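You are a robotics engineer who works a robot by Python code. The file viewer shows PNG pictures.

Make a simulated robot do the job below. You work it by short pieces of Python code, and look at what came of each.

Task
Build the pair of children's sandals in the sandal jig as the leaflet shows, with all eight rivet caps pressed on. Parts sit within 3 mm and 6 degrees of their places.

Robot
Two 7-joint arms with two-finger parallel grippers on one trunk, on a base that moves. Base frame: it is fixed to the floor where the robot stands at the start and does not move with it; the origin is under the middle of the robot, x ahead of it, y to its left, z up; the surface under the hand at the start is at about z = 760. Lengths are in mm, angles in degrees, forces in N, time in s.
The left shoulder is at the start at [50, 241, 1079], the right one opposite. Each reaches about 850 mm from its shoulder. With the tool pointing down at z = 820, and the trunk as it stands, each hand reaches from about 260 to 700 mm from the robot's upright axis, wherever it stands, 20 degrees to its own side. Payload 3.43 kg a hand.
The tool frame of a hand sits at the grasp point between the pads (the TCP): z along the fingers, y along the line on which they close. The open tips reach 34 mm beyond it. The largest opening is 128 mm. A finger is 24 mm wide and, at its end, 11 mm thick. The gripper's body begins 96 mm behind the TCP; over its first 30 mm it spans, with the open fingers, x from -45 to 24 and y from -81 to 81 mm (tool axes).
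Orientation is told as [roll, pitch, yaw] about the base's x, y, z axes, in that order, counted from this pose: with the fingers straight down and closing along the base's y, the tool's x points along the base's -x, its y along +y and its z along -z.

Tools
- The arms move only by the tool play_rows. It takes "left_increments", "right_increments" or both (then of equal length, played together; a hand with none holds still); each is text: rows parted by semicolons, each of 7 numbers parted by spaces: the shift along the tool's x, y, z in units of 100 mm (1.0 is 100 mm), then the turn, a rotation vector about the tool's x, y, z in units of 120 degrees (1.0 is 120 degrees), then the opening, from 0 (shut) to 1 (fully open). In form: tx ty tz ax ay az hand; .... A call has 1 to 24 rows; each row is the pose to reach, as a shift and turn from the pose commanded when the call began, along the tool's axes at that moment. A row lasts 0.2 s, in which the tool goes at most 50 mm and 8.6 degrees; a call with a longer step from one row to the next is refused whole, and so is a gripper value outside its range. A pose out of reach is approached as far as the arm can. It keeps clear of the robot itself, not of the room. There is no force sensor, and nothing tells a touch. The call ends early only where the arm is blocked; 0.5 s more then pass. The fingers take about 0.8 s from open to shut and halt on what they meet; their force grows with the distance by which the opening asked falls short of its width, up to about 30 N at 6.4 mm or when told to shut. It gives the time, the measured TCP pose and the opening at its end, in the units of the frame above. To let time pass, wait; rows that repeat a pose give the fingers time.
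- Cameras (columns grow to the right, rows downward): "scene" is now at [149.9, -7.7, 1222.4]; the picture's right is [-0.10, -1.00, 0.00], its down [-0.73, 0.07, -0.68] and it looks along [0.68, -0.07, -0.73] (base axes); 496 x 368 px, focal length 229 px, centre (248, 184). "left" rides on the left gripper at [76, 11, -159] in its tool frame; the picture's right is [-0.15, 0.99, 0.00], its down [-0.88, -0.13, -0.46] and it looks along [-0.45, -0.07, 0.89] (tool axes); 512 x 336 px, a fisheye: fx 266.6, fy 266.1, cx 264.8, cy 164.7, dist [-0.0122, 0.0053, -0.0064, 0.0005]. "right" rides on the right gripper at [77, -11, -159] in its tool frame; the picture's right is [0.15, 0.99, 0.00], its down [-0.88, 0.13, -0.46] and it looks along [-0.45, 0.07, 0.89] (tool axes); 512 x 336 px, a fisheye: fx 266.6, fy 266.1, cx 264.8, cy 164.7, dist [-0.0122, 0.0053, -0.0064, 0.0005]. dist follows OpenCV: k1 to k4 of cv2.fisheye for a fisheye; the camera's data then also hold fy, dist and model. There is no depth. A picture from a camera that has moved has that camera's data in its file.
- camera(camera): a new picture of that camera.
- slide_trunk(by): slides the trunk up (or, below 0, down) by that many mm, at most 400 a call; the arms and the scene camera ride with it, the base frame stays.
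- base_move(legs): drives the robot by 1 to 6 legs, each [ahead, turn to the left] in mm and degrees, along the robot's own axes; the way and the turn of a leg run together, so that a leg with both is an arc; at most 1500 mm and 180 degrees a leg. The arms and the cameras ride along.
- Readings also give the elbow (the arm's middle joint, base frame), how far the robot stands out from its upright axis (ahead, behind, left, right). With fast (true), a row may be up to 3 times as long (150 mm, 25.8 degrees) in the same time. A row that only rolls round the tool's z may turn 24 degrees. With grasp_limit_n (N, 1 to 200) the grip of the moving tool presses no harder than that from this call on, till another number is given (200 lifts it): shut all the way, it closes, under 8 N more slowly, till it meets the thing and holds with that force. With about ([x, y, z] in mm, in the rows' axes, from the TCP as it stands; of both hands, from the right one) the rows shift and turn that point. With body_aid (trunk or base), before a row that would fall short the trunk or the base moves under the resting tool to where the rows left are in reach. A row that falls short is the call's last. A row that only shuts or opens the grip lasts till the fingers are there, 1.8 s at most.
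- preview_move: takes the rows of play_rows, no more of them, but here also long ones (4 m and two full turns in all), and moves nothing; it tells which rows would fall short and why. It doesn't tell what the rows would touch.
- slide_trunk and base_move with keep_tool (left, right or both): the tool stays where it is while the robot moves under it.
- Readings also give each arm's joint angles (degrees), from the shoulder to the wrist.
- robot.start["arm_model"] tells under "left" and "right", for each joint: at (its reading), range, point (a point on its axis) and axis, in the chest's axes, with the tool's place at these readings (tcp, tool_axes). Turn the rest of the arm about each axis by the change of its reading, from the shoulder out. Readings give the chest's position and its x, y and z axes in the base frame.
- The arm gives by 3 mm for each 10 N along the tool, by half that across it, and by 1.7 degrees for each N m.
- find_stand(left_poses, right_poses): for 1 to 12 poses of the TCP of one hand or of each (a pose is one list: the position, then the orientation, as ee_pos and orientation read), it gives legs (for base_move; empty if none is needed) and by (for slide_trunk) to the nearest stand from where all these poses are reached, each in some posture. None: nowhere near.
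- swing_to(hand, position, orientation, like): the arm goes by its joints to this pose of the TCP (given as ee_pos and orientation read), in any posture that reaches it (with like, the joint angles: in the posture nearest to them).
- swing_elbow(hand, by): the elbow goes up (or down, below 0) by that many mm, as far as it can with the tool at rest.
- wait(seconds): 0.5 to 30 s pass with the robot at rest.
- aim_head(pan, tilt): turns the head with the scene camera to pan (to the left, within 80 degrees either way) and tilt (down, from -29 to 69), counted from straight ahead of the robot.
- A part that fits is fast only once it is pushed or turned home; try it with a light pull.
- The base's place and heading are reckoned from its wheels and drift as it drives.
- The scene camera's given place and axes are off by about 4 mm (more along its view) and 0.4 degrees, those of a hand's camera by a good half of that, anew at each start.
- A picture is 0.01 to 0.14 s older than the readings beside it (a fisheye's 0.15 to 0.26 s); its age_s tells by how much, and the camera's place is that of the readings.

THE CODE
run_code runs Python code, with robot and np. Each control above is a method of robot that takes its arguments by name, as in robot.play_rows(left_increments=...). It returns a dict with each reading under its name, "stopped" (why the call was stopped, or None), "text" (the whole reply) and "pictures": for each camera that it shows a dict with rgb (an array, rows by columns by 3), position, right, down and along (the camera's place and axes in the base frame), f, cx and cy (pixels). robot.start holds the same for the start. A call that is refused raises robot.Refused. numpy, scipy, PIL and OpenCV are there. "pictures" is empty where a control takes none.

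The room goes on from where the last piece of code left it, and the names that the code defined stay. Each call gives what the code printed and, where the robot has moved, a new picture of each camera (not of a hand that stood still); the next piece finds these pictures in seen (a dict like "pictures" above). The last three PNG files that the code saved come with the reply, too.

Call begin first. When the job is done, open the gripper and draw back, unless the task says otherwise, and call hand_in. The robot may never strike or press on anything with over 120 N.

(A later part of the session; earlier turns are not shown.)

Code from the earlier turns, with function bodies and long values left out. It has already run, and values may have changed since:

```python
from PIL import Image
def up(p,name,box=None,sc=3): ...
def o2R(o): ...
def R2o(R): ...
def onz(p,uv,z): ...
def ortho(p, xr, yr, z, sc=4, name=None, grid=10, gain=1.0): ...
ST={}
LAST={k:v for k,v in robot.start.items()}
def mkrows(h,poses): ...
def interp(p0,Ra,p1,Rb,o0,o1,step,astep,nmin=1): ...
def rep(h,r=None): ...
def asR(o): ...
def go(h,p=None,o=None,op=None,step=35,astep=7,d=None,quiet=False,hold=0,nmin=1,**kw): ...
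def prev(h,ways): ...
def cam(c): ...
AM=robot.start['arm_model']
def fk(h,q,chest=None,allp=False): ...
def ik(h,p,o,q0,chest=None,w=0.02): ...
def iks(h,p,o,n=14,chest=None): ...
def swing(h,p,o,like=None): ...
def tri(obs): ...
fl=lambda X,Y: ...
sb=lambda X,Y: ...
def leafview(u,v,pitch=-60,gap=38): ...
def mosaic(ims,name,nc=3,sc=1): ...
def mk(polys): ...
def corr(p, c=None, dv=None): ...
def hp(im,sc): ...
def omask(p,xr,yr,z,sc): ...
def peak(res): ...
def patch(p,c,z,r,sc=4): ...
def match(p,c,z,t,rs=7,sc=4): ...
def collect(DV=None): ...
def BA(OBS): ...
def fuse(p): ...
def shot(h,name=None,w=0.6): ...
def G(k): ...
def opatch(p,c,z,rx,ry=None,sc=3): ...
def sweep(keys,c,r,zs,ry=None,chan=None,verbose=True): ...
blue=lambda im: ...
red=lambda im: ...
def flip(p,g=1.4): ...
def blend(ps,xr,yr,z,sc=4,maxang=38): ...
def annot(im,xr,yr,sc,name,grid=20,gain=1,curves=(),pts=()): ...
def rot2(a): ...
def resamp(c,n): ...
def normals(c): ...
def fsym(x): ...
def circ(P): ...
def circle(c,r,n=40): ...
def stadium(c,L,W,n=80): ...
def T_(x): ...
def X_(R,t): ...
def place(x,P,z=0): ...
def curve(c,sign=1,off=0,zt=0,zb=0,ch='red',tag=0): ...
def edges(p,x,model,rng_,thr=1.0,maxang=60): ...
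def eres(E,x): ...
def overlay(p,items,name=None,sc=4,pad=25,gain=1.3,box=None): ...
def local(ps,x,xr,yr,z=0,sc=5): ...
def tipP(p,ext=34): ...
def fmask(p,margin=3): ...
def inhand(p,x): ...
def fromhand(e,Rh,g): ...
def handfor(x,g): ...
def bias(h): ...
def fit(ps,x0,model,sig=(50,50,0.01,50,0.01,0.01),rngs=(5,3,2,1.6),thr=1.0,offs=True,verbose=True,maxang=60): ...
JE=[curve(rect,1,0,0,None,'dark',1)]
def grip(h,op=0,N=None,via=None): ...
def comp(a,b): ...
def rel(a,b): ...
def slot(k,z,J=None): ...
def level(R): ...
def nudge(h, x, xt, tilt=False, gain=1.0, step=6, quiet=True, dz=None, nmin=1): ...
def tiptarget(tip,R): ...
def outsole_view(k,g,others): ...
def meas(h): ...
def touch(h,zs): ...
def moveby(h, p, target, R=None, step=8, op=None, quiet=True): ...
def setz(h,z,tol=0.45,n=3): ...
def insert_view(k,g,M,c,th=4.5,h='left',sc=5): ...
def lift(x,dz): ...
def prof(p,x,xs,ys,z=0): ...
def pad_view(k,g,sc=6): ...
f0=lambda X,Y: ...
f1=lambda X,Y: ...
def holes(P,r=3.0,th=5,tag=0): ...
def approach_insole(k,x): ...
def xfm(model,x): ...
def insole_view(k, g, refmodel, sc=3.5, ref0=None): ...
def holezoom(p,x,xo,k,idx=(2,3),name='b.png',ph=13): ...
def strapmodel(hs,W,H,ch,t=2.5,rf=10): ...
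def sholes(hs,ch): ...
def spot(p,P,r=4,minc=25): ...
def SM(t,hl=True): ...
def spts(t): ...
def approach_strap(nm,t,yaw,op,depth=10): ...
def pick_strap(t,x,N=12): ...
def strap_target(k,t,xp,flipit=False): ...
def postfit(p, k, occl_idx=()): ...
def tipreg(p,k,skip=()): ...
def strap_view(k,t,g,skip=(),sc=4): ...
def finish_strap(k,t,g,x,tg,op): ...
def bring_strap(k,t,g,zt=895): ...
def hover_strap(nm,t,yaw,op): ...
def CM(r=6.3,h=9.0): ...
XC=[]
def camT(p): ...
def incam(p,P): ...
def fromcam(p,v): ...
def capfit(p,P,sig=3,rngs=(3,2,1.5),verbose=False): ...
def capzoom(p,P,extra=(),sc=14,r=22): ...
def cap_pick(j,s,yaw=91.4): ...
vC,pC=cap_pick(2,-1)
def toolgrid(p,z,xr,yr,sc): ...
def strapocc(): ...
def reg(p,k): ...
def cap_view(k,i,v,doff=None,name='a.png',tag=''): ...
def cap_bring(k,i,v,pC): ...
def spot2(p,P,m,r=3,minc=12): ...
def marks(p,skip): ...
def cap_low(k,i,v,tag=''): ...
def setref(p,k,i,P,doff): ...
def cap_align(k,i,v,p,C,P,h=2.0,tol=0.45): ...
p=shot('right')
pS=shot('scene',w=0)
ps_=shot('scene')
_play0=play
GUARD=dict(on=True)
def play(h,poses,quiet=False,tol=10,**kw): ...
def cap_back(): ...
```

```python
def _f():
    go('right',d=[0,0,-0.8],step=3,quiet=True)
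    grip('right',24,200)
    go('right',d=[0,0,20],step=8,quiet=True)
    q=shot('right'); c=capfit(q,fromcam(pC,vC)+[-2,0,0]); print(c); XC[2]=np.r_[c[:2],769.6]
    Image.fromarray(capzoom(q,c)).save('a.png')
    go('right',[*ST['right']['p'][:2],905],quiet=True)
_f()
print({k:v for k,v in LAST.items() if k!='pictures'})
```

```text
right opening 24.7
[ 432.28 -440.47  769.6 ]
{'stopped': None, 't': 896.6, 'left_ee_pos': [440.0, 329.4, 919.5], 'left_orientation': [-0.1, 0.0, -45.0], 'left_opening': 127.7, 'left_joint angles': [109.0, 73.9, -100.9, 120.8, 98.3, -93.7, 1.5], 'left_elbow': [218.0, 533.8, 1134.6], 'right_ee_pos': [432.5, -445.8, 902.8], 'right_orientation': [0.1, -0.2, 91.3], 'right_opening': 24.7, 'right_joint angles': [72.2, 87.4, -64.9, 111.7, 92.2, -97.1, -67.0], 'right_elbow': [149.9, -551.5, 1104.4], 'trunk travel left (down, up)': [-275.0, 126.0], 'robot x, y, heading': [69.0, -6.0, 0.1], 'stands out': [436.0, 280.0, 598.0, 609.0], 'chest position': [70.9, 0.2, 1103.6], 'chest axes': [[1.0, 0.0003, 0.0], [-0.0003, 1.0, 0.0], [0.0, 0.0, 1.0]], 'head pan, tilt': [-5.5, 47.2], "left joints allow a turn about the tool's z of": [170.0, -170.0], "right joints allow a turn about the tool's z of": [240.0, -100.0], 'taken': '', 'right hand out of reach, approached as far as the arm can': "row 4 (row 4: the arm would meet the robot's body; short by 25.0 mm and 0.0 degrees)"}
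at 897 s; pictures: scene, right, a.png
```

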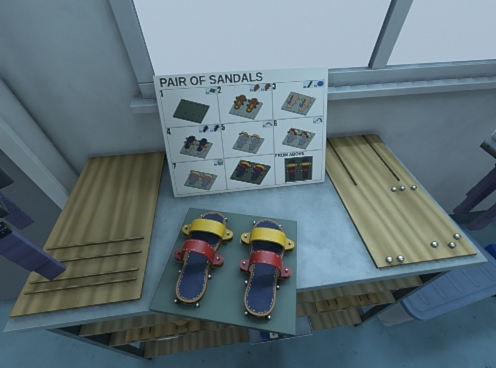

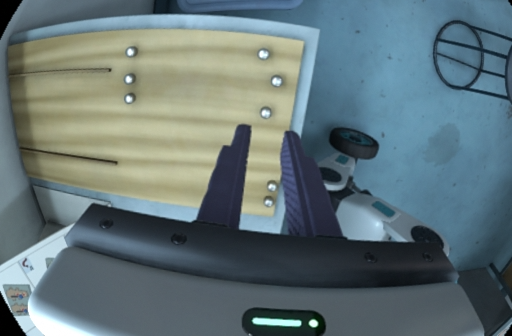

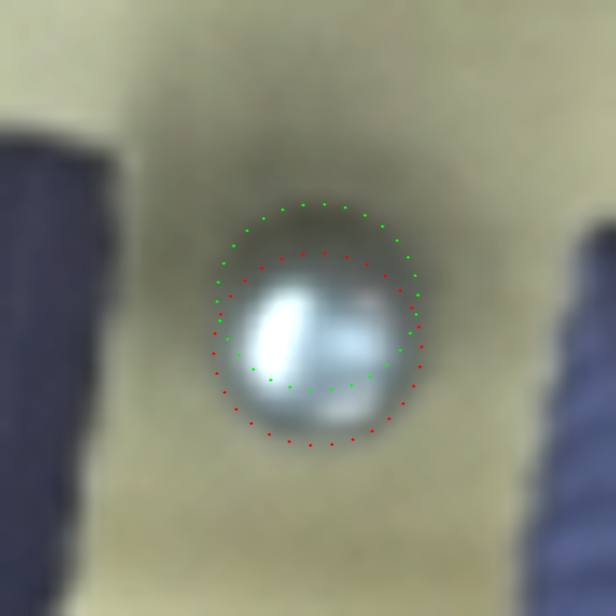

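```python
ps_=shot('scene')
print(JE[0].keys() if isinstance(JE,list) else JE.keys())
xj=fit([ps_],[441,7,778.6,-13.6],JE if isinstance(JE,list) else [JE],sig=(20,20,.01,10,.01,.01),rngs=(5,3,2,1.5),thr=2)
cor=place(xj,np.array([[117,134],[-117,134],[-117,-134],[117,-134]]))
print(cor)
annot(ortho(ps_,(260,680),(-230,230),778.6,sc=2.5),(260,680),(-230,230),2.5,'a.png',grid=50,curves=[cor])
for h_,ways in (('right',[([440,-250,920],[0,0,91]),([330,0,920],[0,0,166]),([300,40,920],[0,0,166]),([300,40,800],[0,0,166]),([370,-25,800],[0,0,181])]),
           ('right',[([440,-250,920],[0,0,45]),([300,40,920],[0,0,-14]),([300,40,800],[0,0,-14]),([370,-25,800],[0,0,1])]),
           ('left',[([400,200,920],[0,0,-30]),([300,40,920],[0,0,-14]),([300,40,800],[0,0,-14]),([370,-25,800],[0,0,1])]),
           ('left',[([400,200,920],[0,0,-110]),([300,40,920],[0,0,-194]),([300,40,800],[0,0,-194]),([370,-25,800],[0,0,-179])])):
    print('-----',h_)
    try: prev(h_,ways)
    except Exception as e_: print(e_)
```

```text
dict_keys(['P', 'N', 'zt', 'zb', 'ch', 'tag'])
pose [440.44   6.57 778.6  -13.54  -0.     0.  ] offs [ 0. -0.] n 2 med|e| 0.00 in 1.00
[[ 585.56  109.45  778.6 ]
 [ 358.06  164.23  778.6 ]
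 [ 295.32  -96.32  778.6 ]
 [ 522.81 -151.1   778.6 ]]
----- right
every row is in reach
----- right
right hand would fall short: row 5, 6 (row 5: the arm would meet the robot's body; short by 43.0 mm and 8.0 degrees; another posture of the arm reaches the last pose; with body_aid the robot looks for a place from which the rows are in reach)
----- left
left hand would fall short: row 4, 5 (row 4: the arm would meet the robot's body; short by 25.0 mm and 2.0 degrees; another posture of the arm reaches the last pose; with body_aid the robot looks for a place from which the rows are in reach)
----- left
every row is in reach
at 897 s; pictures: scene, a.png
```

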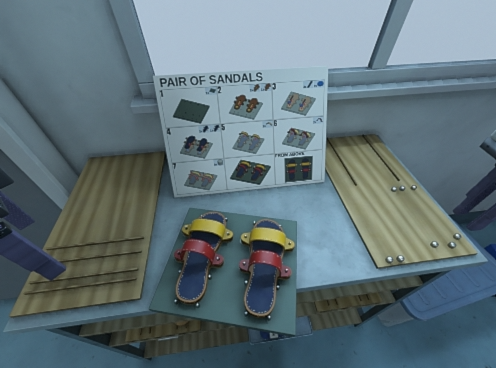

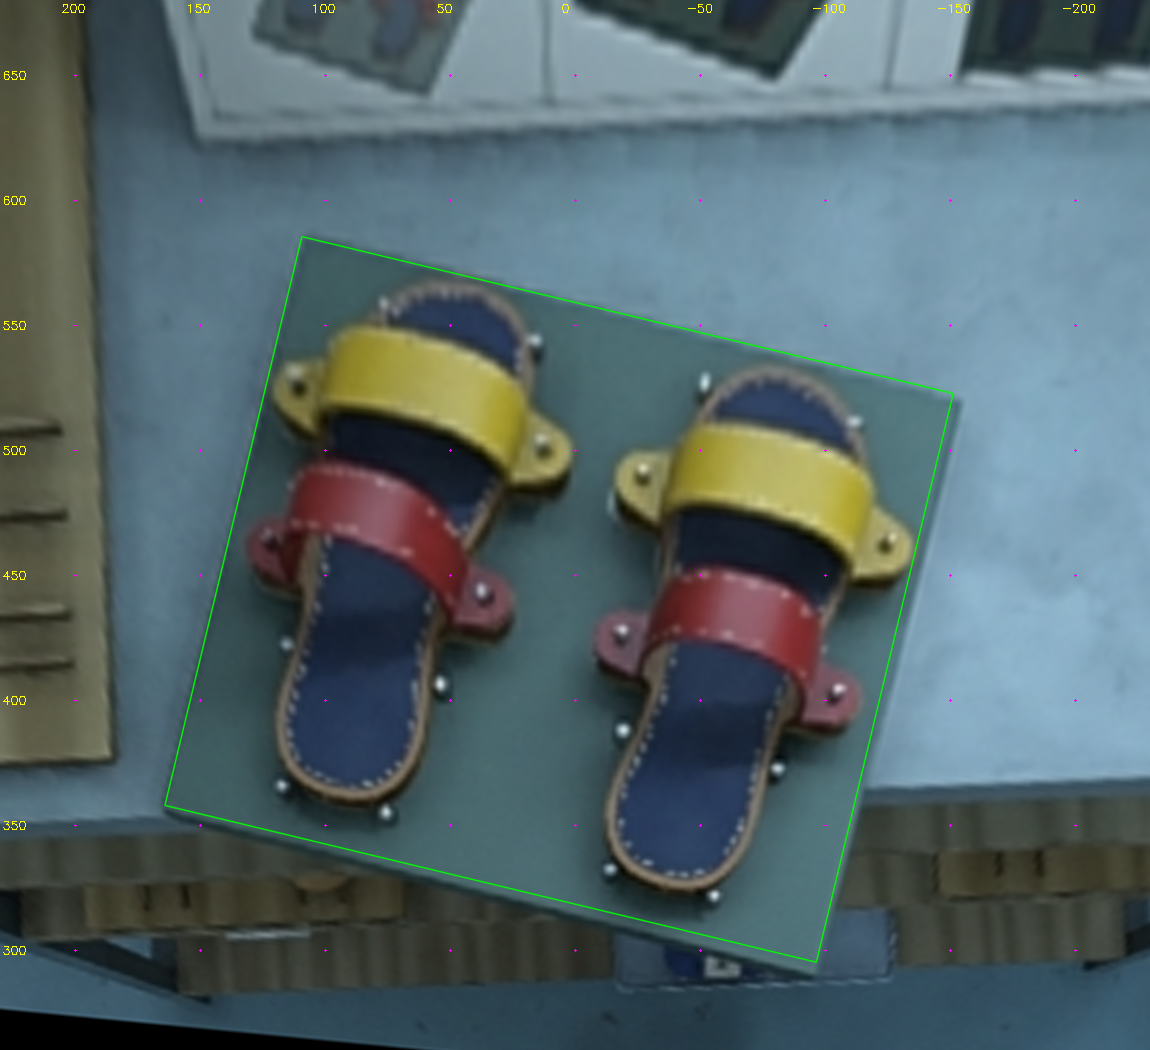

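```python
go('right',[440,-250,920],[0,0,91],op=128,quiet=True)
go('right',[330,0,920],[0,0,166.4],quiet=True)
go('right',[300,35,920],[0,0,166.4])
pj=shot('right')
xj2=fit([pj],xj,JE,sig=(20,20,.01,10,.01,.01),rngs=(6,4,2,1.5),thr=2)
cor=place(xj2,np.array([[117,134],[-117,134],[-117,-134],[117,-134]]))
annot(ortho(pj,(260,560),(-180,220),778.6,sc=3),(260,560),(-180,220),3,'a.png',grid=50,curves=[cor],gain=1.3)
```

```text
right pos [296.9  35.8 921. ] ori [0.0, 0.1, 166.1] open 128.1 err [-3.1  0.8  1. ] J [87.7, 0.9, -77.7, 121.5, 94.3, -101.8, -45.3] elb [431.3, -226.8, 1093.6]
pose [440.03  10.74 778.6  -13.96   0.     0.  ] offs [0.   0.59] n 45 med|e| 0.16 in 0.96
at 903 s; pictures: scene, right, a.png
```

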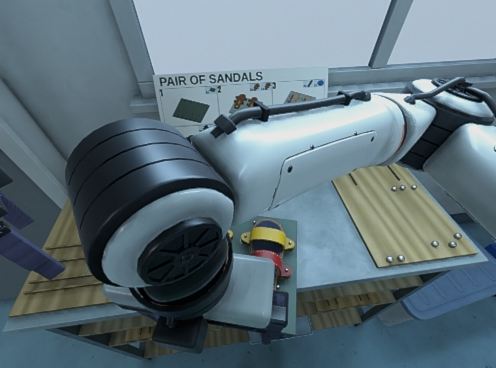

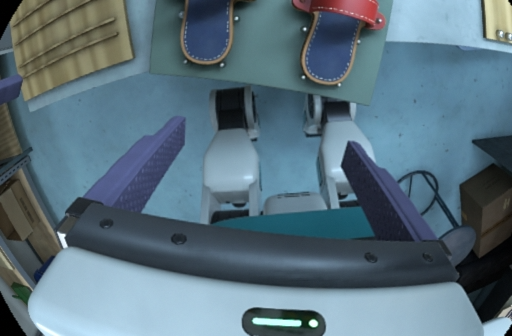

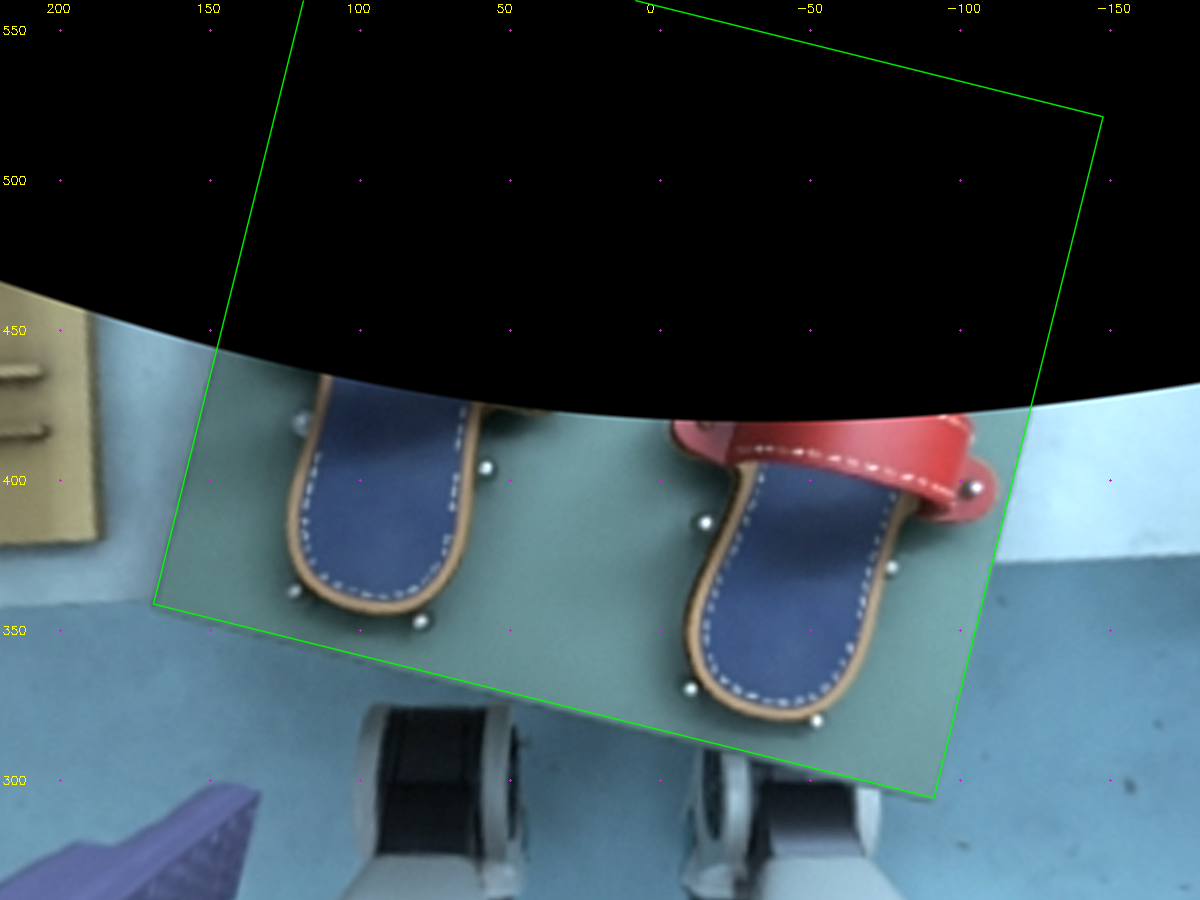

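```python
def handjig(xj_,dx=-129,dy=0,z=801.5):
    q=place([xj_[0],xj_[1],z,xj_[3]],np.array([[dx,dy]]))[0]; return q,o2R([0,0,180+xj_[3]])
J0=np.array([440,10.7,778.6,-14.]); J1=np.array([497,-27,778.6,1.5])
def _f():
    q,R=handjig(J0,-140)
    go('right',[*q[:2],920],R,quiet=True)
    go('right',[*q[:2],830],step=20,quiet=True)
    s=shot('right'); print(s['ee'],s['eo'])
    x=fit([s],J0,JE,sig=(20,20,.01,10,.01,.01),rngs=(5,3,2,1.5),thr=2)
    moveby('right',s,q,R,step=8)
    s=shot('right'); print(s['ee'],s['eo'],q)
    up(s,'a.png',sc=2)
_f()
```

```text
[302.63  44.91 829.19] [ -0.1   0.  166.2]
pose [439.33  10.5  778.6  -13.96   0.     0.  ] offs [ 0.   -0.15] n 62 med|e| 0.13 in 0.95
[304.54  44.24 803.01] [ -0.1   0.2 165.6] [304.16  44.57 801.5 ]
at 907 s; pictures: scene, right, a.png
```

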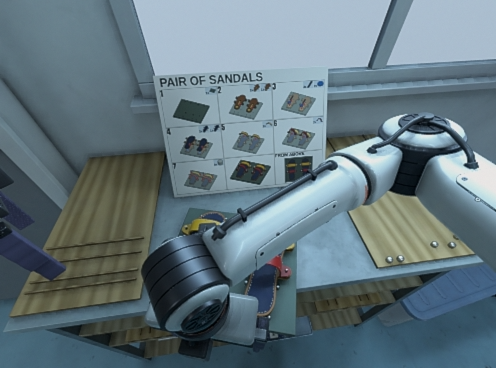

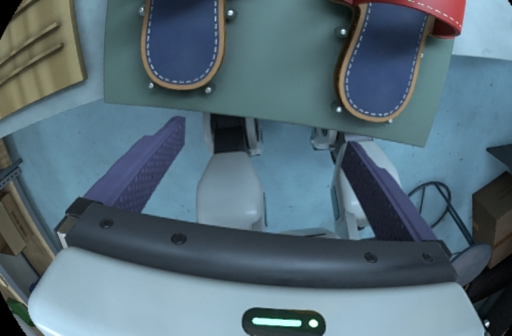

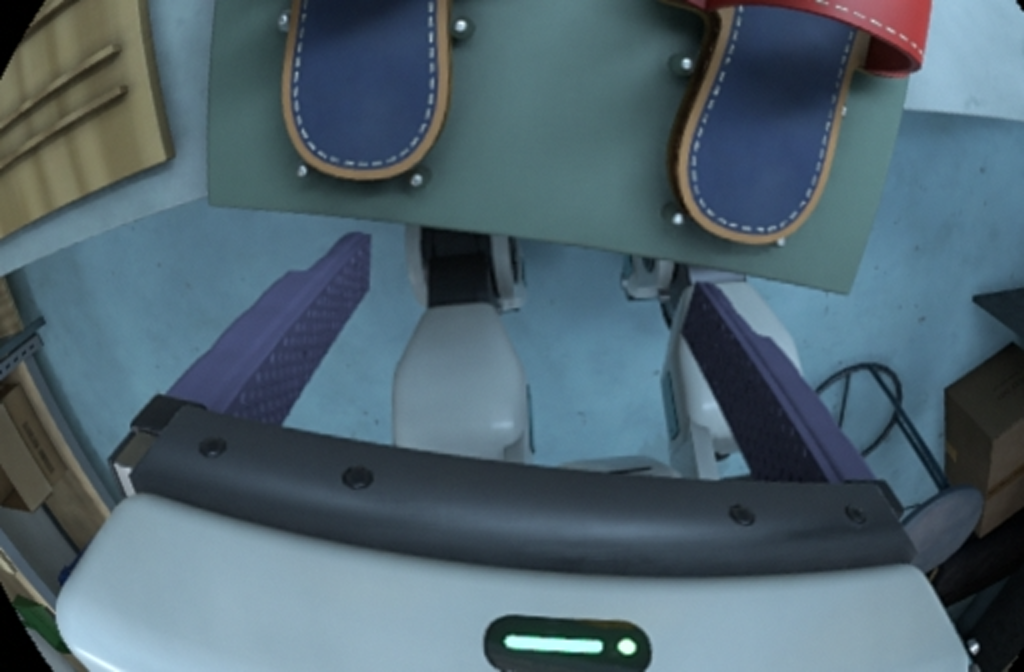

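```python
def pushseg(a,b,n,first=False):
    poses=[]
    if first:
        for dx in (-137,-134,-131):
            q,R=handjig(J0,dx); poses.append((q+[0.5,0,-1.0],R,128))
    for t_ in np.linspace(a,b,n+1)[1:]:
        q,R=handjig(J0+(J1-J0)*t_,-128); poses.append((q+[0.5,0,-1.0],R,128))
    GUARD['on']=False
    try: play('right',poses)
    finally: GUARD['on']=True
    s=shot('right')
    x=fit([s],J0+(J1-J0)*b,JE,sig=(20,20,.01,10,.01,.01),rngs=(8,5,3,2,1.5),thr=2); print('want',J0+(J1-J0)*b)
    overlay(s,[place(x,JE[0]['P'])]+[place(x,c['P']) for c in JE[1:]],'a.png',sc=2,box=(0,0,512,336))
    return x
xj=pushseg(0,0.33,8,True)
```

```text
right pos [326.2  21.7 801.1] ori [-0.3, -0.8, 170.7] open 127.4 err [-6.65  3.67  0.6 ] J [82.2, 8.0, -97.5, 119.7, 79.6, -85.7, -58.3] elb [426.4, -264.5, 1055.5]
pose [458.11   6.48 778.6   -9.11   0.     0.  ] offs [0.   0.06] n 57 med|e| 0.11 in 0.96
want [458.81  -1.74 778.6   -8.88]
at 911 s; pictures: scene, right, a.png
```

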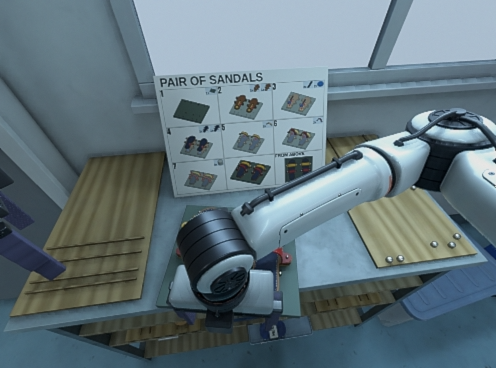

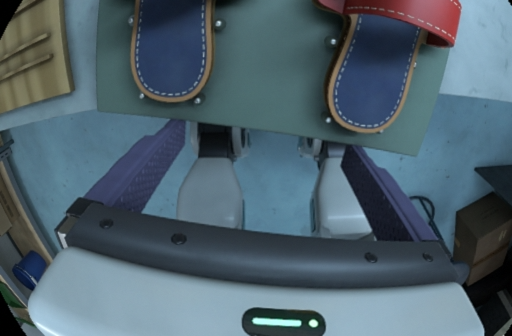

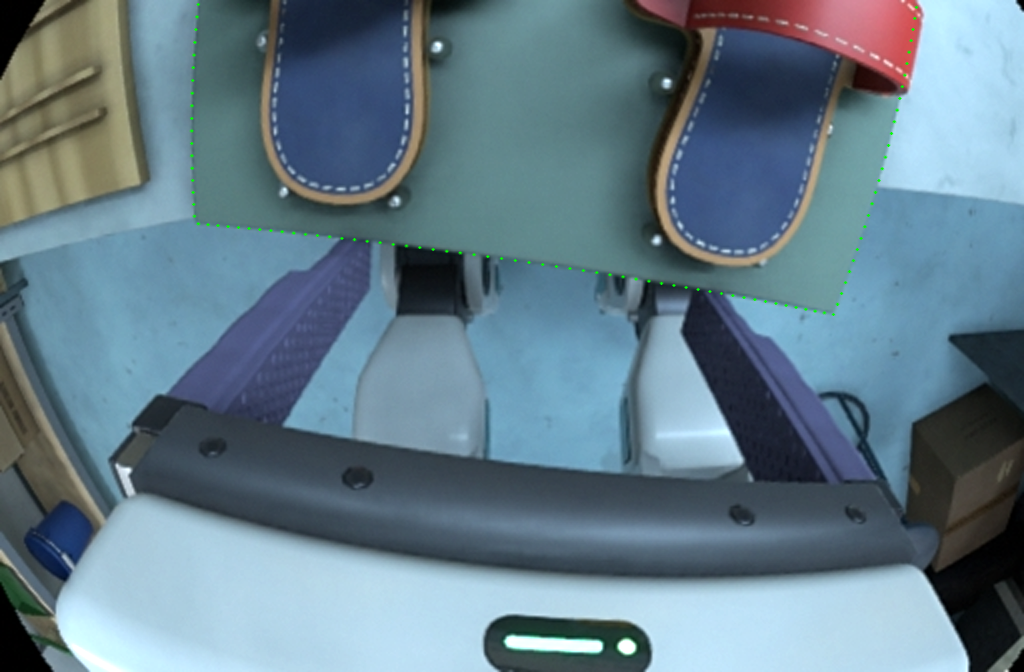

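```python
def pushseg(a,b,n,first=False):
    poses=[]
    for t_ in np.linspace(a,b,n+1)[1:]:
        q,R=handjig(J0+(J1-J0)*t_,-128); poses.append((q+[0.5,0,-1.0],R,128))
    GUARD['on']=False
    try: play('right',poses,tol=13)
    finally: GUARD['on']=True
    s=shot('right')
    x=fit([s],xj+np.r_[(J1-J0)*(b-a),0,0],JE,sig=(20,20,.01,10,.01,.01),rngs=(8,5,3,2,1.5),thr=2); print('want',J0+(J1-J0)*b)
    overlay(s,[place(x,c['P']) for c in JE],'a.png',sc=2,box=(0,0,512,336))
    return x
xj=pushseg(0.33,0.67,9)
```

```text
right pos [339.6  -0.8 801.3] ori [-0.8, -1.8, 174.7] open 126.3 err [-11.34   5.69   0.8 ] J [82.8, 13.6, -97.6, 121.2, 80.4, -84.2, -66.4] elb [426.2, -295.4, 1064.4]
pose [476.36 -16.64 778.6   -1.93   0.     0.  ] offs [ 0. -0.] n 14 med|e| 0.37 in 0.71
want [478.19 -14.56 778.6   -3.62]
at 913 s; pictures: scene, right, a.png
```

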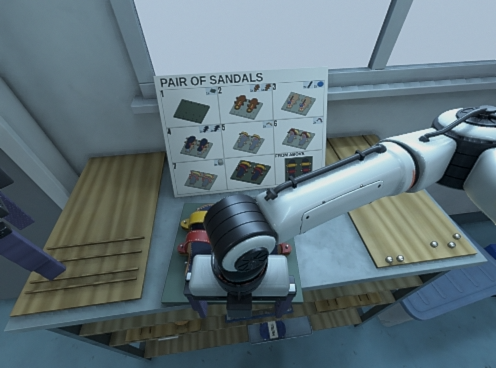

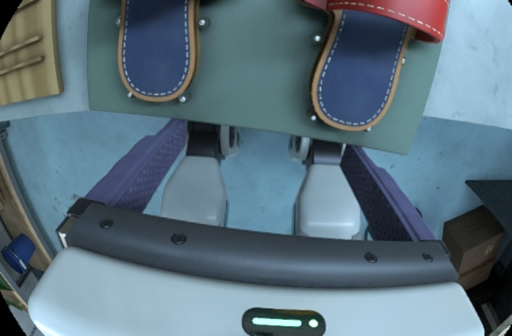

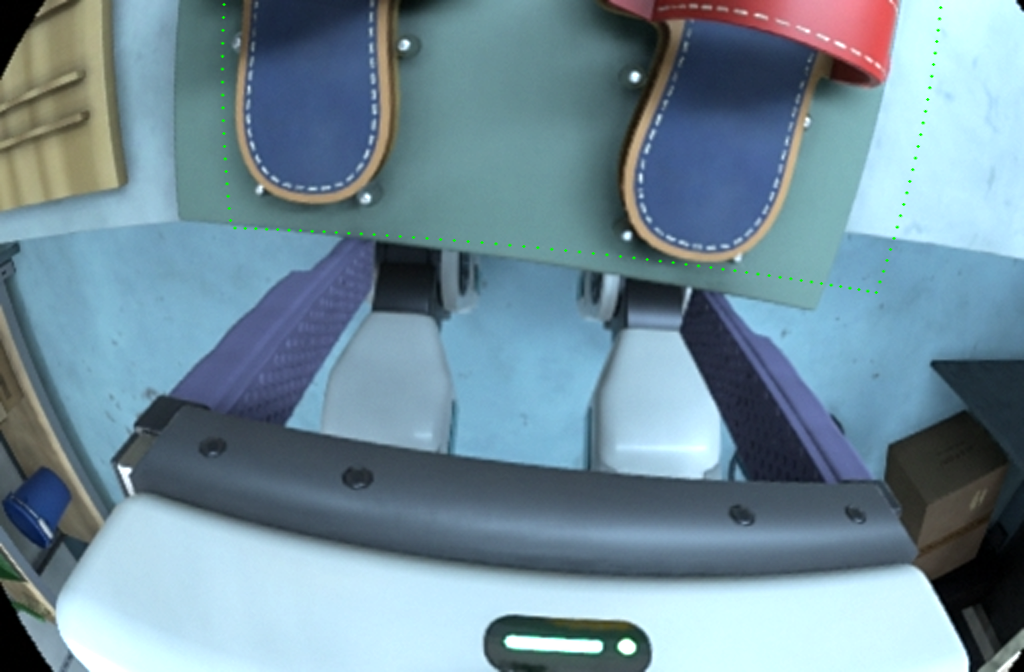

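```python
def _f():
    GUARD['on']=False
    try:
        go('right',[336,0,800.5],[0,0,175],step=4)
        s=shot('right'); x=fit([s],[468,2,778.6,-5],JE,sig=(20,20,.01,10,.01,.01),rngs=(8,5,3,2,1.5),thr=2)
        go('right',[326,1,800.5],step=4)
        s=shot('right'); x=fit([s],x,JE,sig=(20,20,.01,10,.01,.01),rngs=(8,5,3,2,1.5),thr=2)
    finally: GUARD['on']=True
    overlay(s,[place(x,c['P']) for c in JE],'a.png',sc=2,box=(0,0,512,336))
    go('right',[326,1,920],step=25)
    return x
xj=_f()
```

```text
right pos [335.9  -0.4 799.6] ori [-0.1, -0.2, 175.2] open 128.0 err [-0.1 -0.4 -0.9] J [82.8, 12.2, -98.1, 122.1, 79.1, -85.4, -64.3] elb [425.1, -286.2, 1064.7]
pose [472.26   5.61 778.6   -5.32  -0.     0.  ] offs [ 0.   -0.26] n 58 med|e| 0.13 in 0.97
right pos [325.9   0.3 801. ] ori [-0.1, -0.2, 175.2] open 128.0 err [-0.1 -0.7  0.5] J [82.6, 11.3, -98.2, 123.4, 78.7, -85.7, -62.1] elb [425.9, -280.4, 1062.1]
pose [472.22   4.99 778.6   -5.22  -0.     0.  ] offs [0.   0.08] n 61 med|e| 0.10 in 0.95
right pos [325.7   0.3 919.1] ori [-0.1, -0.3, 175.2] open 128.0 err [-0.3 -0.7 -0.9] J [93.5, 11.1, -81.9, 124.1, 97.9, -95.0, -61.6] elb [427.8, -282.4, 1123.4]
at 918 s; pictures: scene, right, a.png
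```

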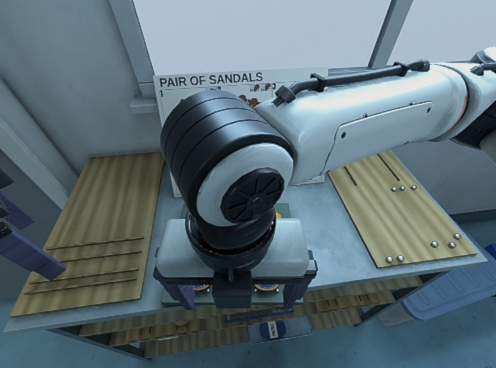

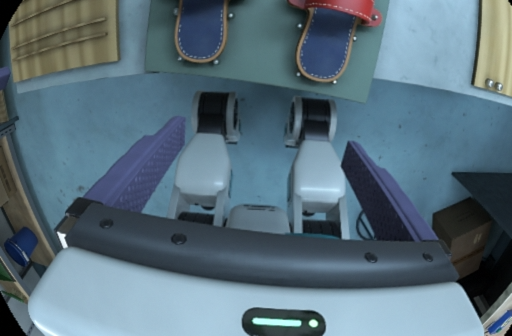

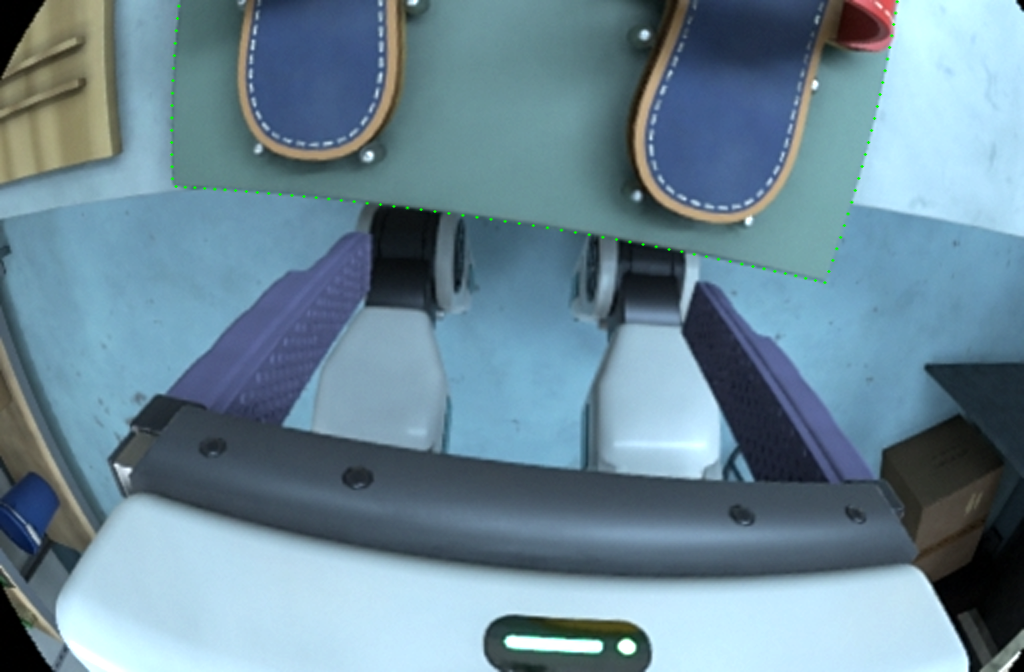

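```python
def jigfit(s,x0,name='a.png',rngs=(8,5,3,2,1.5)):
    x=fit([s],x0,JE,sig=(20,20,.01,10,.01,.01),rngs=rngs,thr=2)
    if name: overlay(s,[place(x,c['P']) for c in JE],name,sc=2,box=(0,0,512,336))
    return x
def pushline(h,dvec,n,maxdef=9.5):
    e0=np.array(LAST[h+'_ee_pos'])-ST[h]['p']
    GUARD['on']=False
    try:
        for i_ in range(n):
            go(h,d=dvec,step=3,quiet=True,tol=13)
            e=np.array(LAST[h+'_ee_pos'])-ST[h]['p']-e0; print('give',e,'ee',LAST[h+'_ee_pos'],LAST[h+'_orientation'])
            if np.linalg.norm(e)>maxdef: break
    finally: GUARD['on']=True
def _f():
    q,R=handjig(xj,-139,-108,803)
    go('right',[*q[:2],920],o2R([0,0,178]),op=0,quiet=True)
    go('right',[*q[:2],830],step=20,quiet=True)
    s=shot('right'); x=jigfit(s,xj)
    q,R=handjig(x,-138,-108,803)
    moveby('right',s,q,step=8)
    s=shot('right'); print(s['ee'],q)
    pushline('right',[8,-2,0],3)
    s=shot('right'); return jigfit(s,x+[8,0,0,3,0,0])
xj=_f()
```

```text
pose [470.61   4.56 778.6   -5.81  -0.    -0.  ] offs [ 0.   -0.02] n 62 med|e| 0.29 in 0.85
[322.17 -89.29 802.43] [322.38 -88.91 803.  ]
give [ 0.   0.1 -1.1] ee [330.0, -91.0, 801.5] [0.0, 0.1, 178.1]
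give [-6.7  1.8 -0.3] ee [331.3, -91.3, 802.3] [-0.3, -1.0, 178.3]
STOPPED None []
right pos [332.5 -91.5 802.6] ori [-0.6, -2.1, 178.7] open 0.0 err [-14.12   3.87  -0.47] J [80.2, 32.7, -95.7, 134.5, 78.4, -86.9, -76.3] elb [390.9, -390.3, 1052.4]
Traceback (most recent call last):
  File "code112", line 11, in pushline
    go(h,d=dvec,step=3,quiet=True,tol=13)
    ~~^^^^^^^^^^^^^^^^^^^^^^^^^^^^^^^^^^^
  File "code3", line 47, in go
    return play(h,ps,quiet=quiet,**kw)
  File "code104", line 11, in play
    return _play0(h,poses,quiet=quiet,tol=tol,**kw)
  File "code21", line 12, in play
    print('STOPPED',r['stopped'],[l for l in r['text'].split('\n') if 'reach' in l or 'short' in l or 'block' in l]); rep(h); sync(h); raise RuntimeError('stopped')
                                                                                                                                       ^^^^^^^^^^^^^^^^^^^^^^^^^^^^^
RuntimeError: stopped
at 926 s; pictures: scene, right, a.png
```

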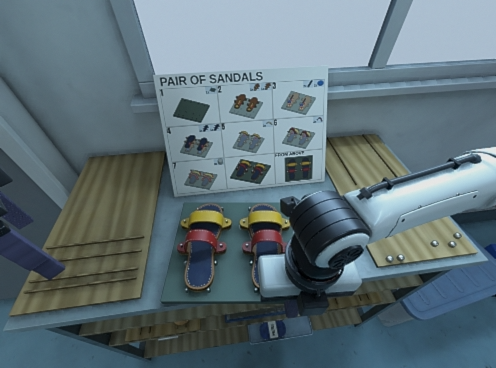

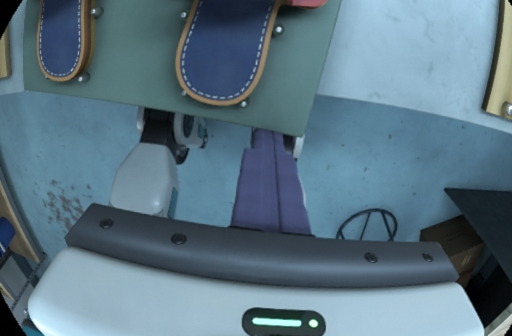

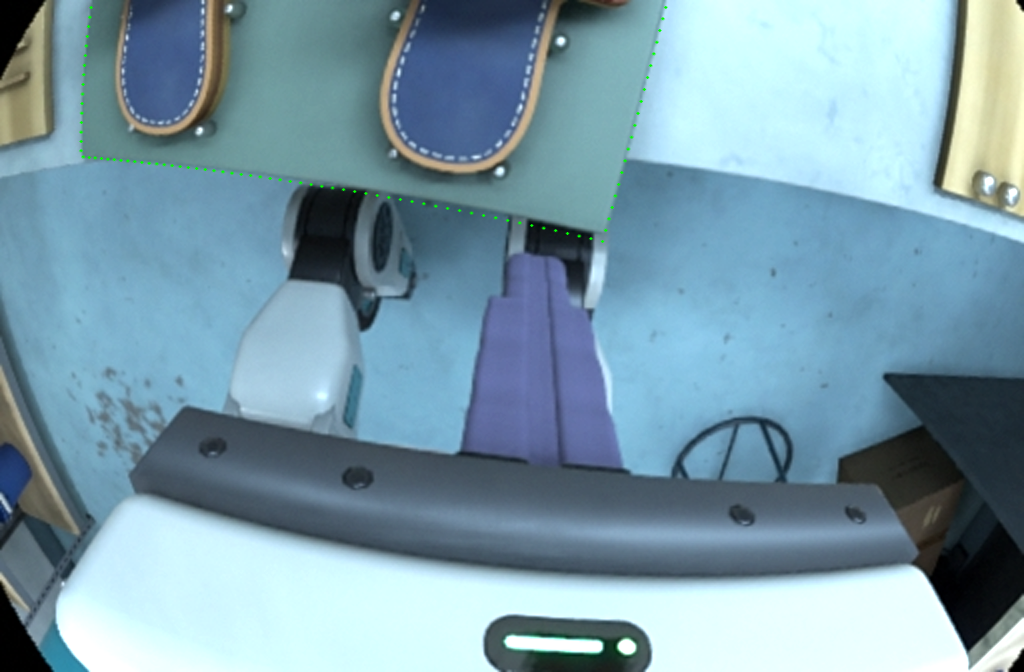

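```python
ST['right']['p']=np.array([346.62,-95.37,803.07]); ST['right']['R']=o2R([0,0,178])
GUARD['on']=False
try: go('right',[320,-89,803],step=8,tol=20)
finally: GUARD['on']=True
s_=shot('right'); xj=jigfit(s_,xj)
```

```text
right pos [318.8 -88.3 802.6] ori [-0.1, 0.2, 178.1] open 0.0 err [-1.2  0.7 -0.4] J [79.8, 30.2, -96.4, 137.7, 75.4, -88.8, -69.8] elb [393.0, -380.2, 1050.4]
pose [471.04   4.49 778.6   -5.49  -0.    -0.  ] offs [ 0.   -0.08] n 60 med|e| 0.14 in 0.87
at 928 s; pictures: scene, right, a.png
```

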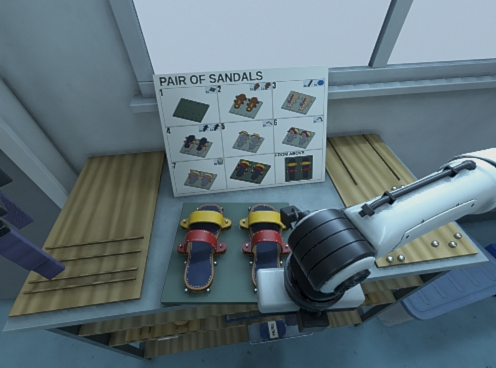

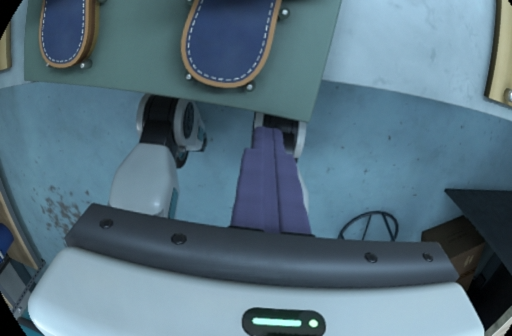

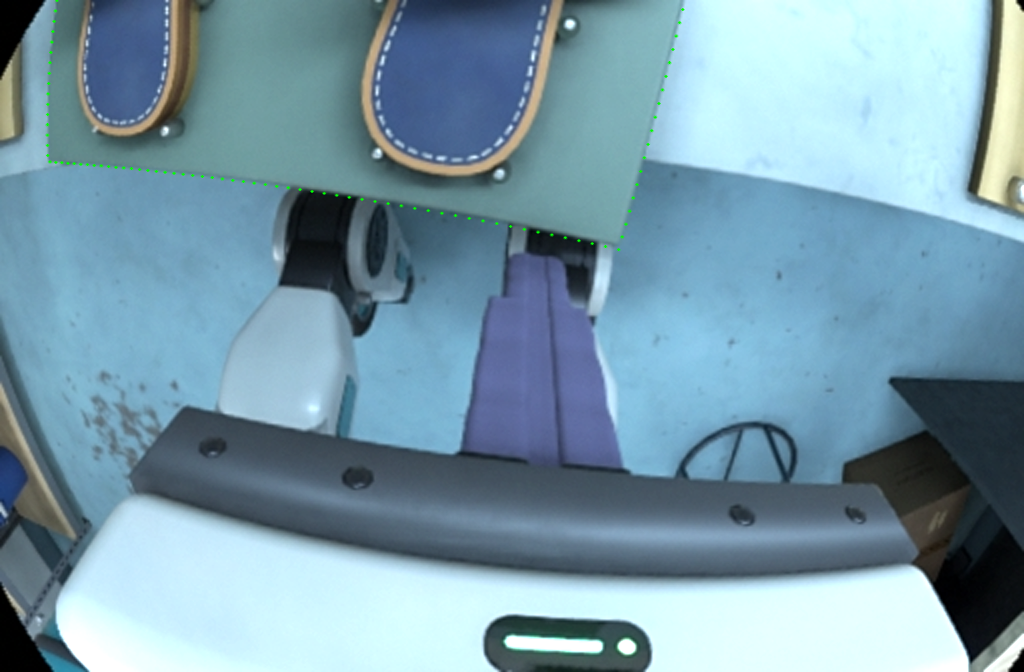

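```python
go('right',[319,-89,930],step=25,quiet=True)
VW=[]
def view(h,p,o,op=128):
    go(h,p,o,op=op,quiet=True); s=shot(h); VW.append(s); return s
view('right',[380,-100,930],[0,0,150])
view('right',[400,-110,920],[0,0,90])
view('right',[520,-110,920],[0,0,90])
view('right',[520,20,920],[0,0,90])
view('right',[420,20,920],[0,0,90])
view('right',[460,-120,915],[0,0,45])
mosaic(VW,'a.png',nc=3)
x6=fit(VW,xj,JE,sig=(20,20,5,10,3,3),rngs=(6,4,3,2,1.5),thr=2)
print(place(x6,np.array([[117,134],[-117,134],[-117,-134],[117,-134]])))
```

```text
pose [472.17   5.44 778.65  -5.21  -0.06   0.09] offs [0.   0.19] n 360 med|e| 0.38 in 0.81
[[ 600.86  128.26  778.32]
 [ 367.83  149.51  778.71]
 [ 343.49 -117.38  778.98]
 [ 576.52 -138.63  778.59]]
at 941 s; pictures: scene, right, a.png
```

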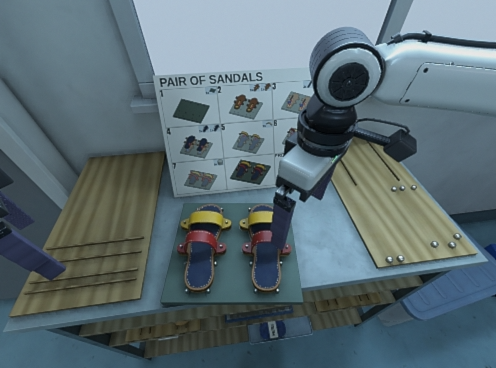

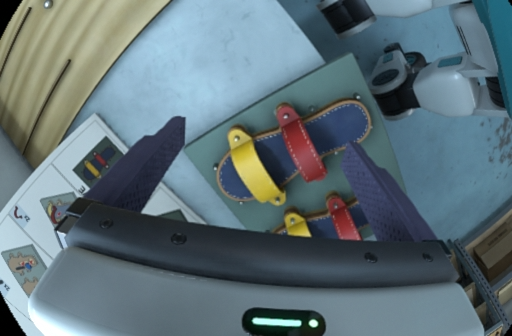

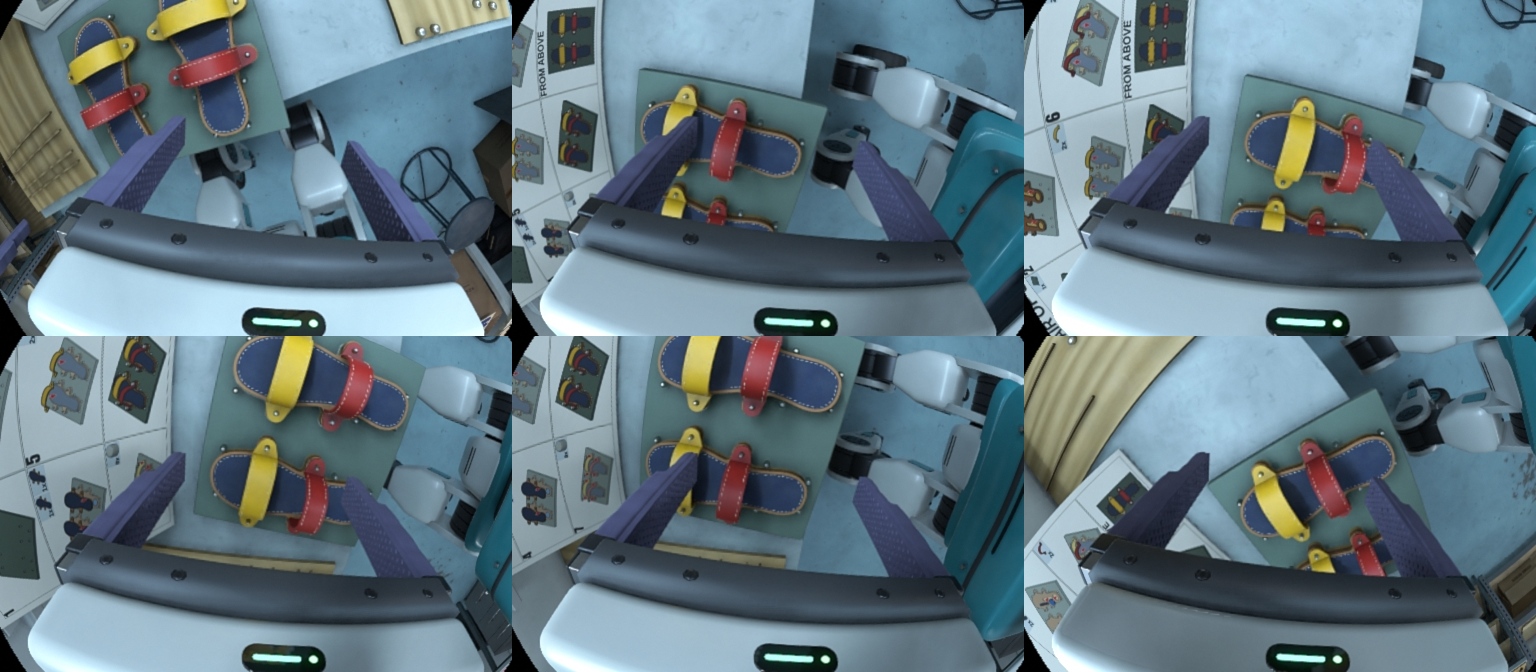

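```python
def Rz_(zv,xv):
    zv=np.array(zv,float); zv/=np.linalg.norm(zv); xv=np.array(xv,float); xv-=zv*(xv@zv); xv/=np.linalg.norm(xv)
    return np.c_[xv,np.cross(zv,xv),zv]
qr=LAST['right_joint angles']; ql=LAST['left_joint angles']
print(AM['right']['range'])
s25,c25=np.sin(np.radians(25)),np.cos(np.radians(25))
tests={'slantR':('right',[318,-105,793],Rz_([s25,0,-c25],[1,0,0])),
       'slantR90':('right',[318,-105,793],Rz_([s25,0,-c25],[0,-1,0])),
       'slantL':('left',[318,-105,793],Rz_([s25,0,-c25],[1,0,0])),
       'slantL90':('left',[318,-105,793],Rz_([s25,0,-c25],[0,1,0])),
       'look':('right',[275,-90,722],Rz_([0,.77,-.64],[0,-.64,-.77])),
       'look2':('right',[290,-150,722],Rz_([.2,.75,-.64],[0,-.64,-.77]))}
for k_,(h_,p_,R_) in tests.items():
    print('---',k_,R2o(R_),ik(h_,np.array(p_,float),R_,qr if h_=='right' else ql))
    try: prev(h_,[([p_[0],p_[1]-(100 if 'look' in k_ else 0),930],R_),(p_,R_)])
    except Exception as e_: print(e_)
```

```text
[[-66.0, 170.0], [-23.0, 147.0], [-147.0, 147.0], [2.0, 144.0], [-164.0, 164.0], [-115.0, 115.0], [-172.0, 172.0]]
--- slantR [  0.  25. 180.] (array([  93.94,    8.99, -122.24,  144.  ,   52.37,  -89.09,  -38.2 ]), np.float64(27.949328511840818), np.float64(2.842170943040401e-14))
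right hand would fall short: row 4, 5, 6, 7 (row 4: joint 4 at its end (1 is at the shoulder); short by 10.0 mm and 8.0 degrees; no clear posture reaches the last pose from here; it does with the base -100.0 mm ahead and 0.0 to the left; it does with the tool turned by [-10.0, 11.0, -4.0] degrees about the base axes; with body_aid the robot looks for a place from which the rows are in reach)
--- slantR90 [-25.   0.  90.] (array([  93.86,    9.05, -122.2 ,  144.  ,   52.34,  -89.16,   51.73]), np.float64(27.964914705762446), np.float64(2.842170943040401e-14))
right hand would fall short: row 2, 3, 4 (row 2: joint 4 at its end (1 is at the shoulder); short by 46.0 mm and 17.0 degrees; no clear posture reaches the last pose from here; it does with the base -100.0 mm ahead and 0.0 to the left; it does with the tool turned by [-10.0, 11.0, -4.0] degrees about the base axes; with body_aid the robot looks for a place from which the rows are in reach)
--- slantL [  0.  25. 180.] (array([  84.45,  -19.05, -106.51,  112.44,   61.36,  -95.98,  -45.83]), np.float64(0.03301938898572277), np.float64(3.9483421192274832))
left hand would fall short: row 5, 6, 7 (row 5: the arm would meet the robot's body; short by 82.0 mm and 24.0 degrees; no clear posture reaches the last pose from here; it does with the base -100.0 mm ahead and 0.0 to the left; it does with the tool turned by [-10.0, 11.0, -4.0] degrees about the base axes; with body_aid the robot looks for a place from which the rows are in reach)
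--- slantL90 [ 25.   0. -90.] (array([  84.41,  -19.05, -106.5 ,  112.43,   61.33,  -96.01,   44.16]), np.float64(0.03304693996863993), np.float64(3.9454282378243164))
left hand would fall short: row 4, 5, 6 (row 4: the arm would meet the robot's body; short by 71.0 mm and 8.0 degrees; no clear posture reaches the last pose from here; it does with the base -100.0 mm ahead and 0.0 to the left; it does with the tool turned by [0.0, 15.0, 0.0] degrees about the base axes; with body_aid the robot looks for a place from which the rows are in reach)
--- look [  0.   -50.27  90.  ] (array([  6.4 ,  68.29, -59.52, 133.13,  74.4 , -31.6 , -50.51]), np.float64(0.01853557138949699), np.float64(10.867178323652496))
right hand would fall short: row 2, 3, 4, 5 (row 2: joint 4 at its end (1 is at the shoulder); short by 31.0 mm and 10.0 degrees; another posture of the arm reaches the last pose; with body_aid the robot looks for a place from which the rows are in reach)
--- look2 [-11.3  -49.55  89.78] (array([  3.79,  82.33, -64.56, 133.99,  76.51, -10.49, -56.45]), np.float64(0.0180064494759028), np.float64(10.011158892544216))
right hand would fall short: row 2, 3, 4, 5 (row 2: joint 4 at its end (1 is at the shoulder); short by 49.0 mm and 14.0 degrees; another posture of the arm reaches the last pose; with body_aid the robot looks for a place from which the rows are in reach)
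at 941 s; pictures: scene
```

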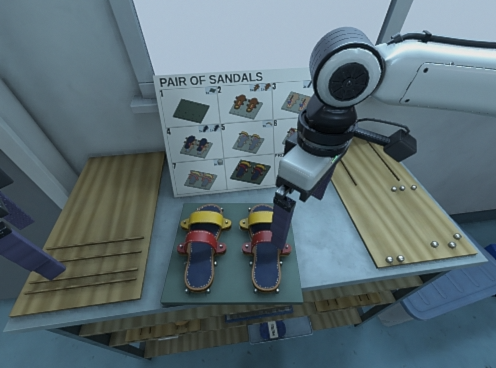

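```python
go('right',[430,-330,1000],[0,0,90],quiet=True)
go('right',[430,-380,1020],[0,-15,178])
b1=shot('right')
go('left',[430,380,1020],[0,0,-100],quiet=True)
go('left',[430,380,1020],[0,-15,-178])
b2=shot('left')
mosaic([b2,b1],'a.png',nc=2,sc=1.8)
```

```text
right pos [ 429.2 -379.8 1019. ] ori [-0.4, -15.1, 178.0] open 127.9 err [-0.8  0.2 -1. ] J [123.1, 68.3, -104.7, 100.1, 114.5, -115.9, -142.6] elb [231.1, -520.7, 1171.1]
left pos [ 431.3  379.9 1018.9] ori [-0.1, -14.9, -178.5] open 127.7 err [ 1.3 -0.1 -1.1] J [122.5, 67.9, -104.4, 100.3, 114.0, -115.7, -142.7] elb [238.1, 519.1, 1173.3]
at 952 s; pictures: scene, right, left, a.png
```

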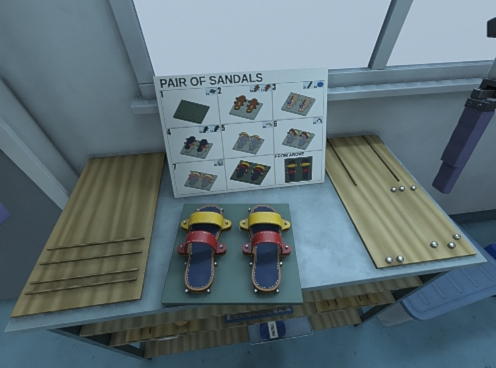

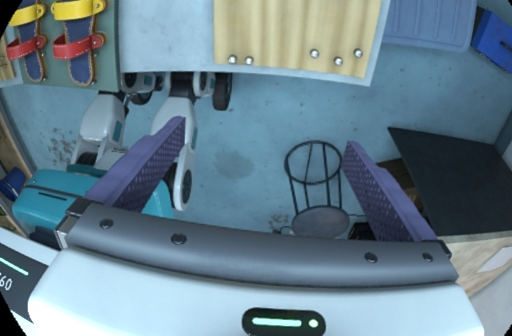

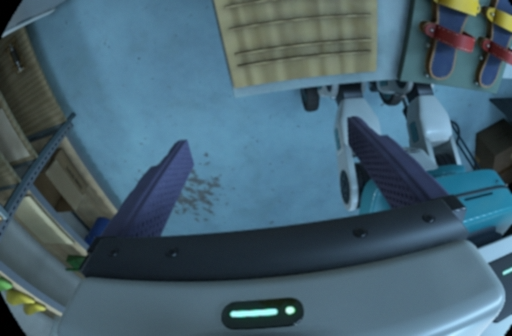

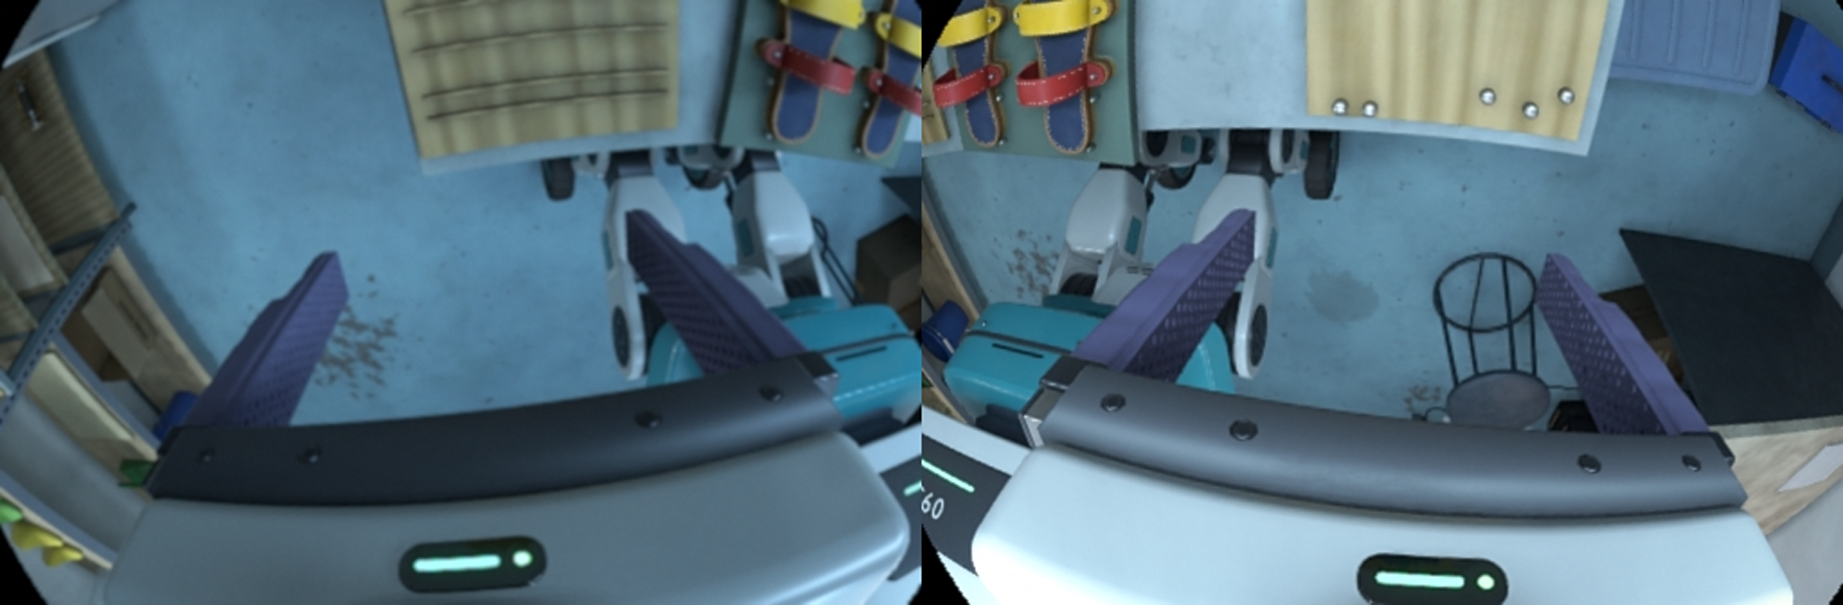

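```python
o1=ortho(b1,(-1400,400),(-1400,1400),0,sc=0.3); o2=ortho(b2,(-1400,400),(-1400,1400),0,sc=0.3)
mosaic([annot(o2,(-1400,400),(-1400,1400),0.3,None,grid=200),annot(o1,(-1400,400),(-1400,1400),0.3,None,grid=200)],'a.png',nc=1)
print(onz(b1,[313,162],0), onz(b1,[320,222],450),onz(b1,[320,222],600))
```

```text
[-432.26 -709.59    0.  ] [-398.38 -696.51  450.  ] [-196.77 -627.64  600.  ]
at 952 s; pictures: a.png
```

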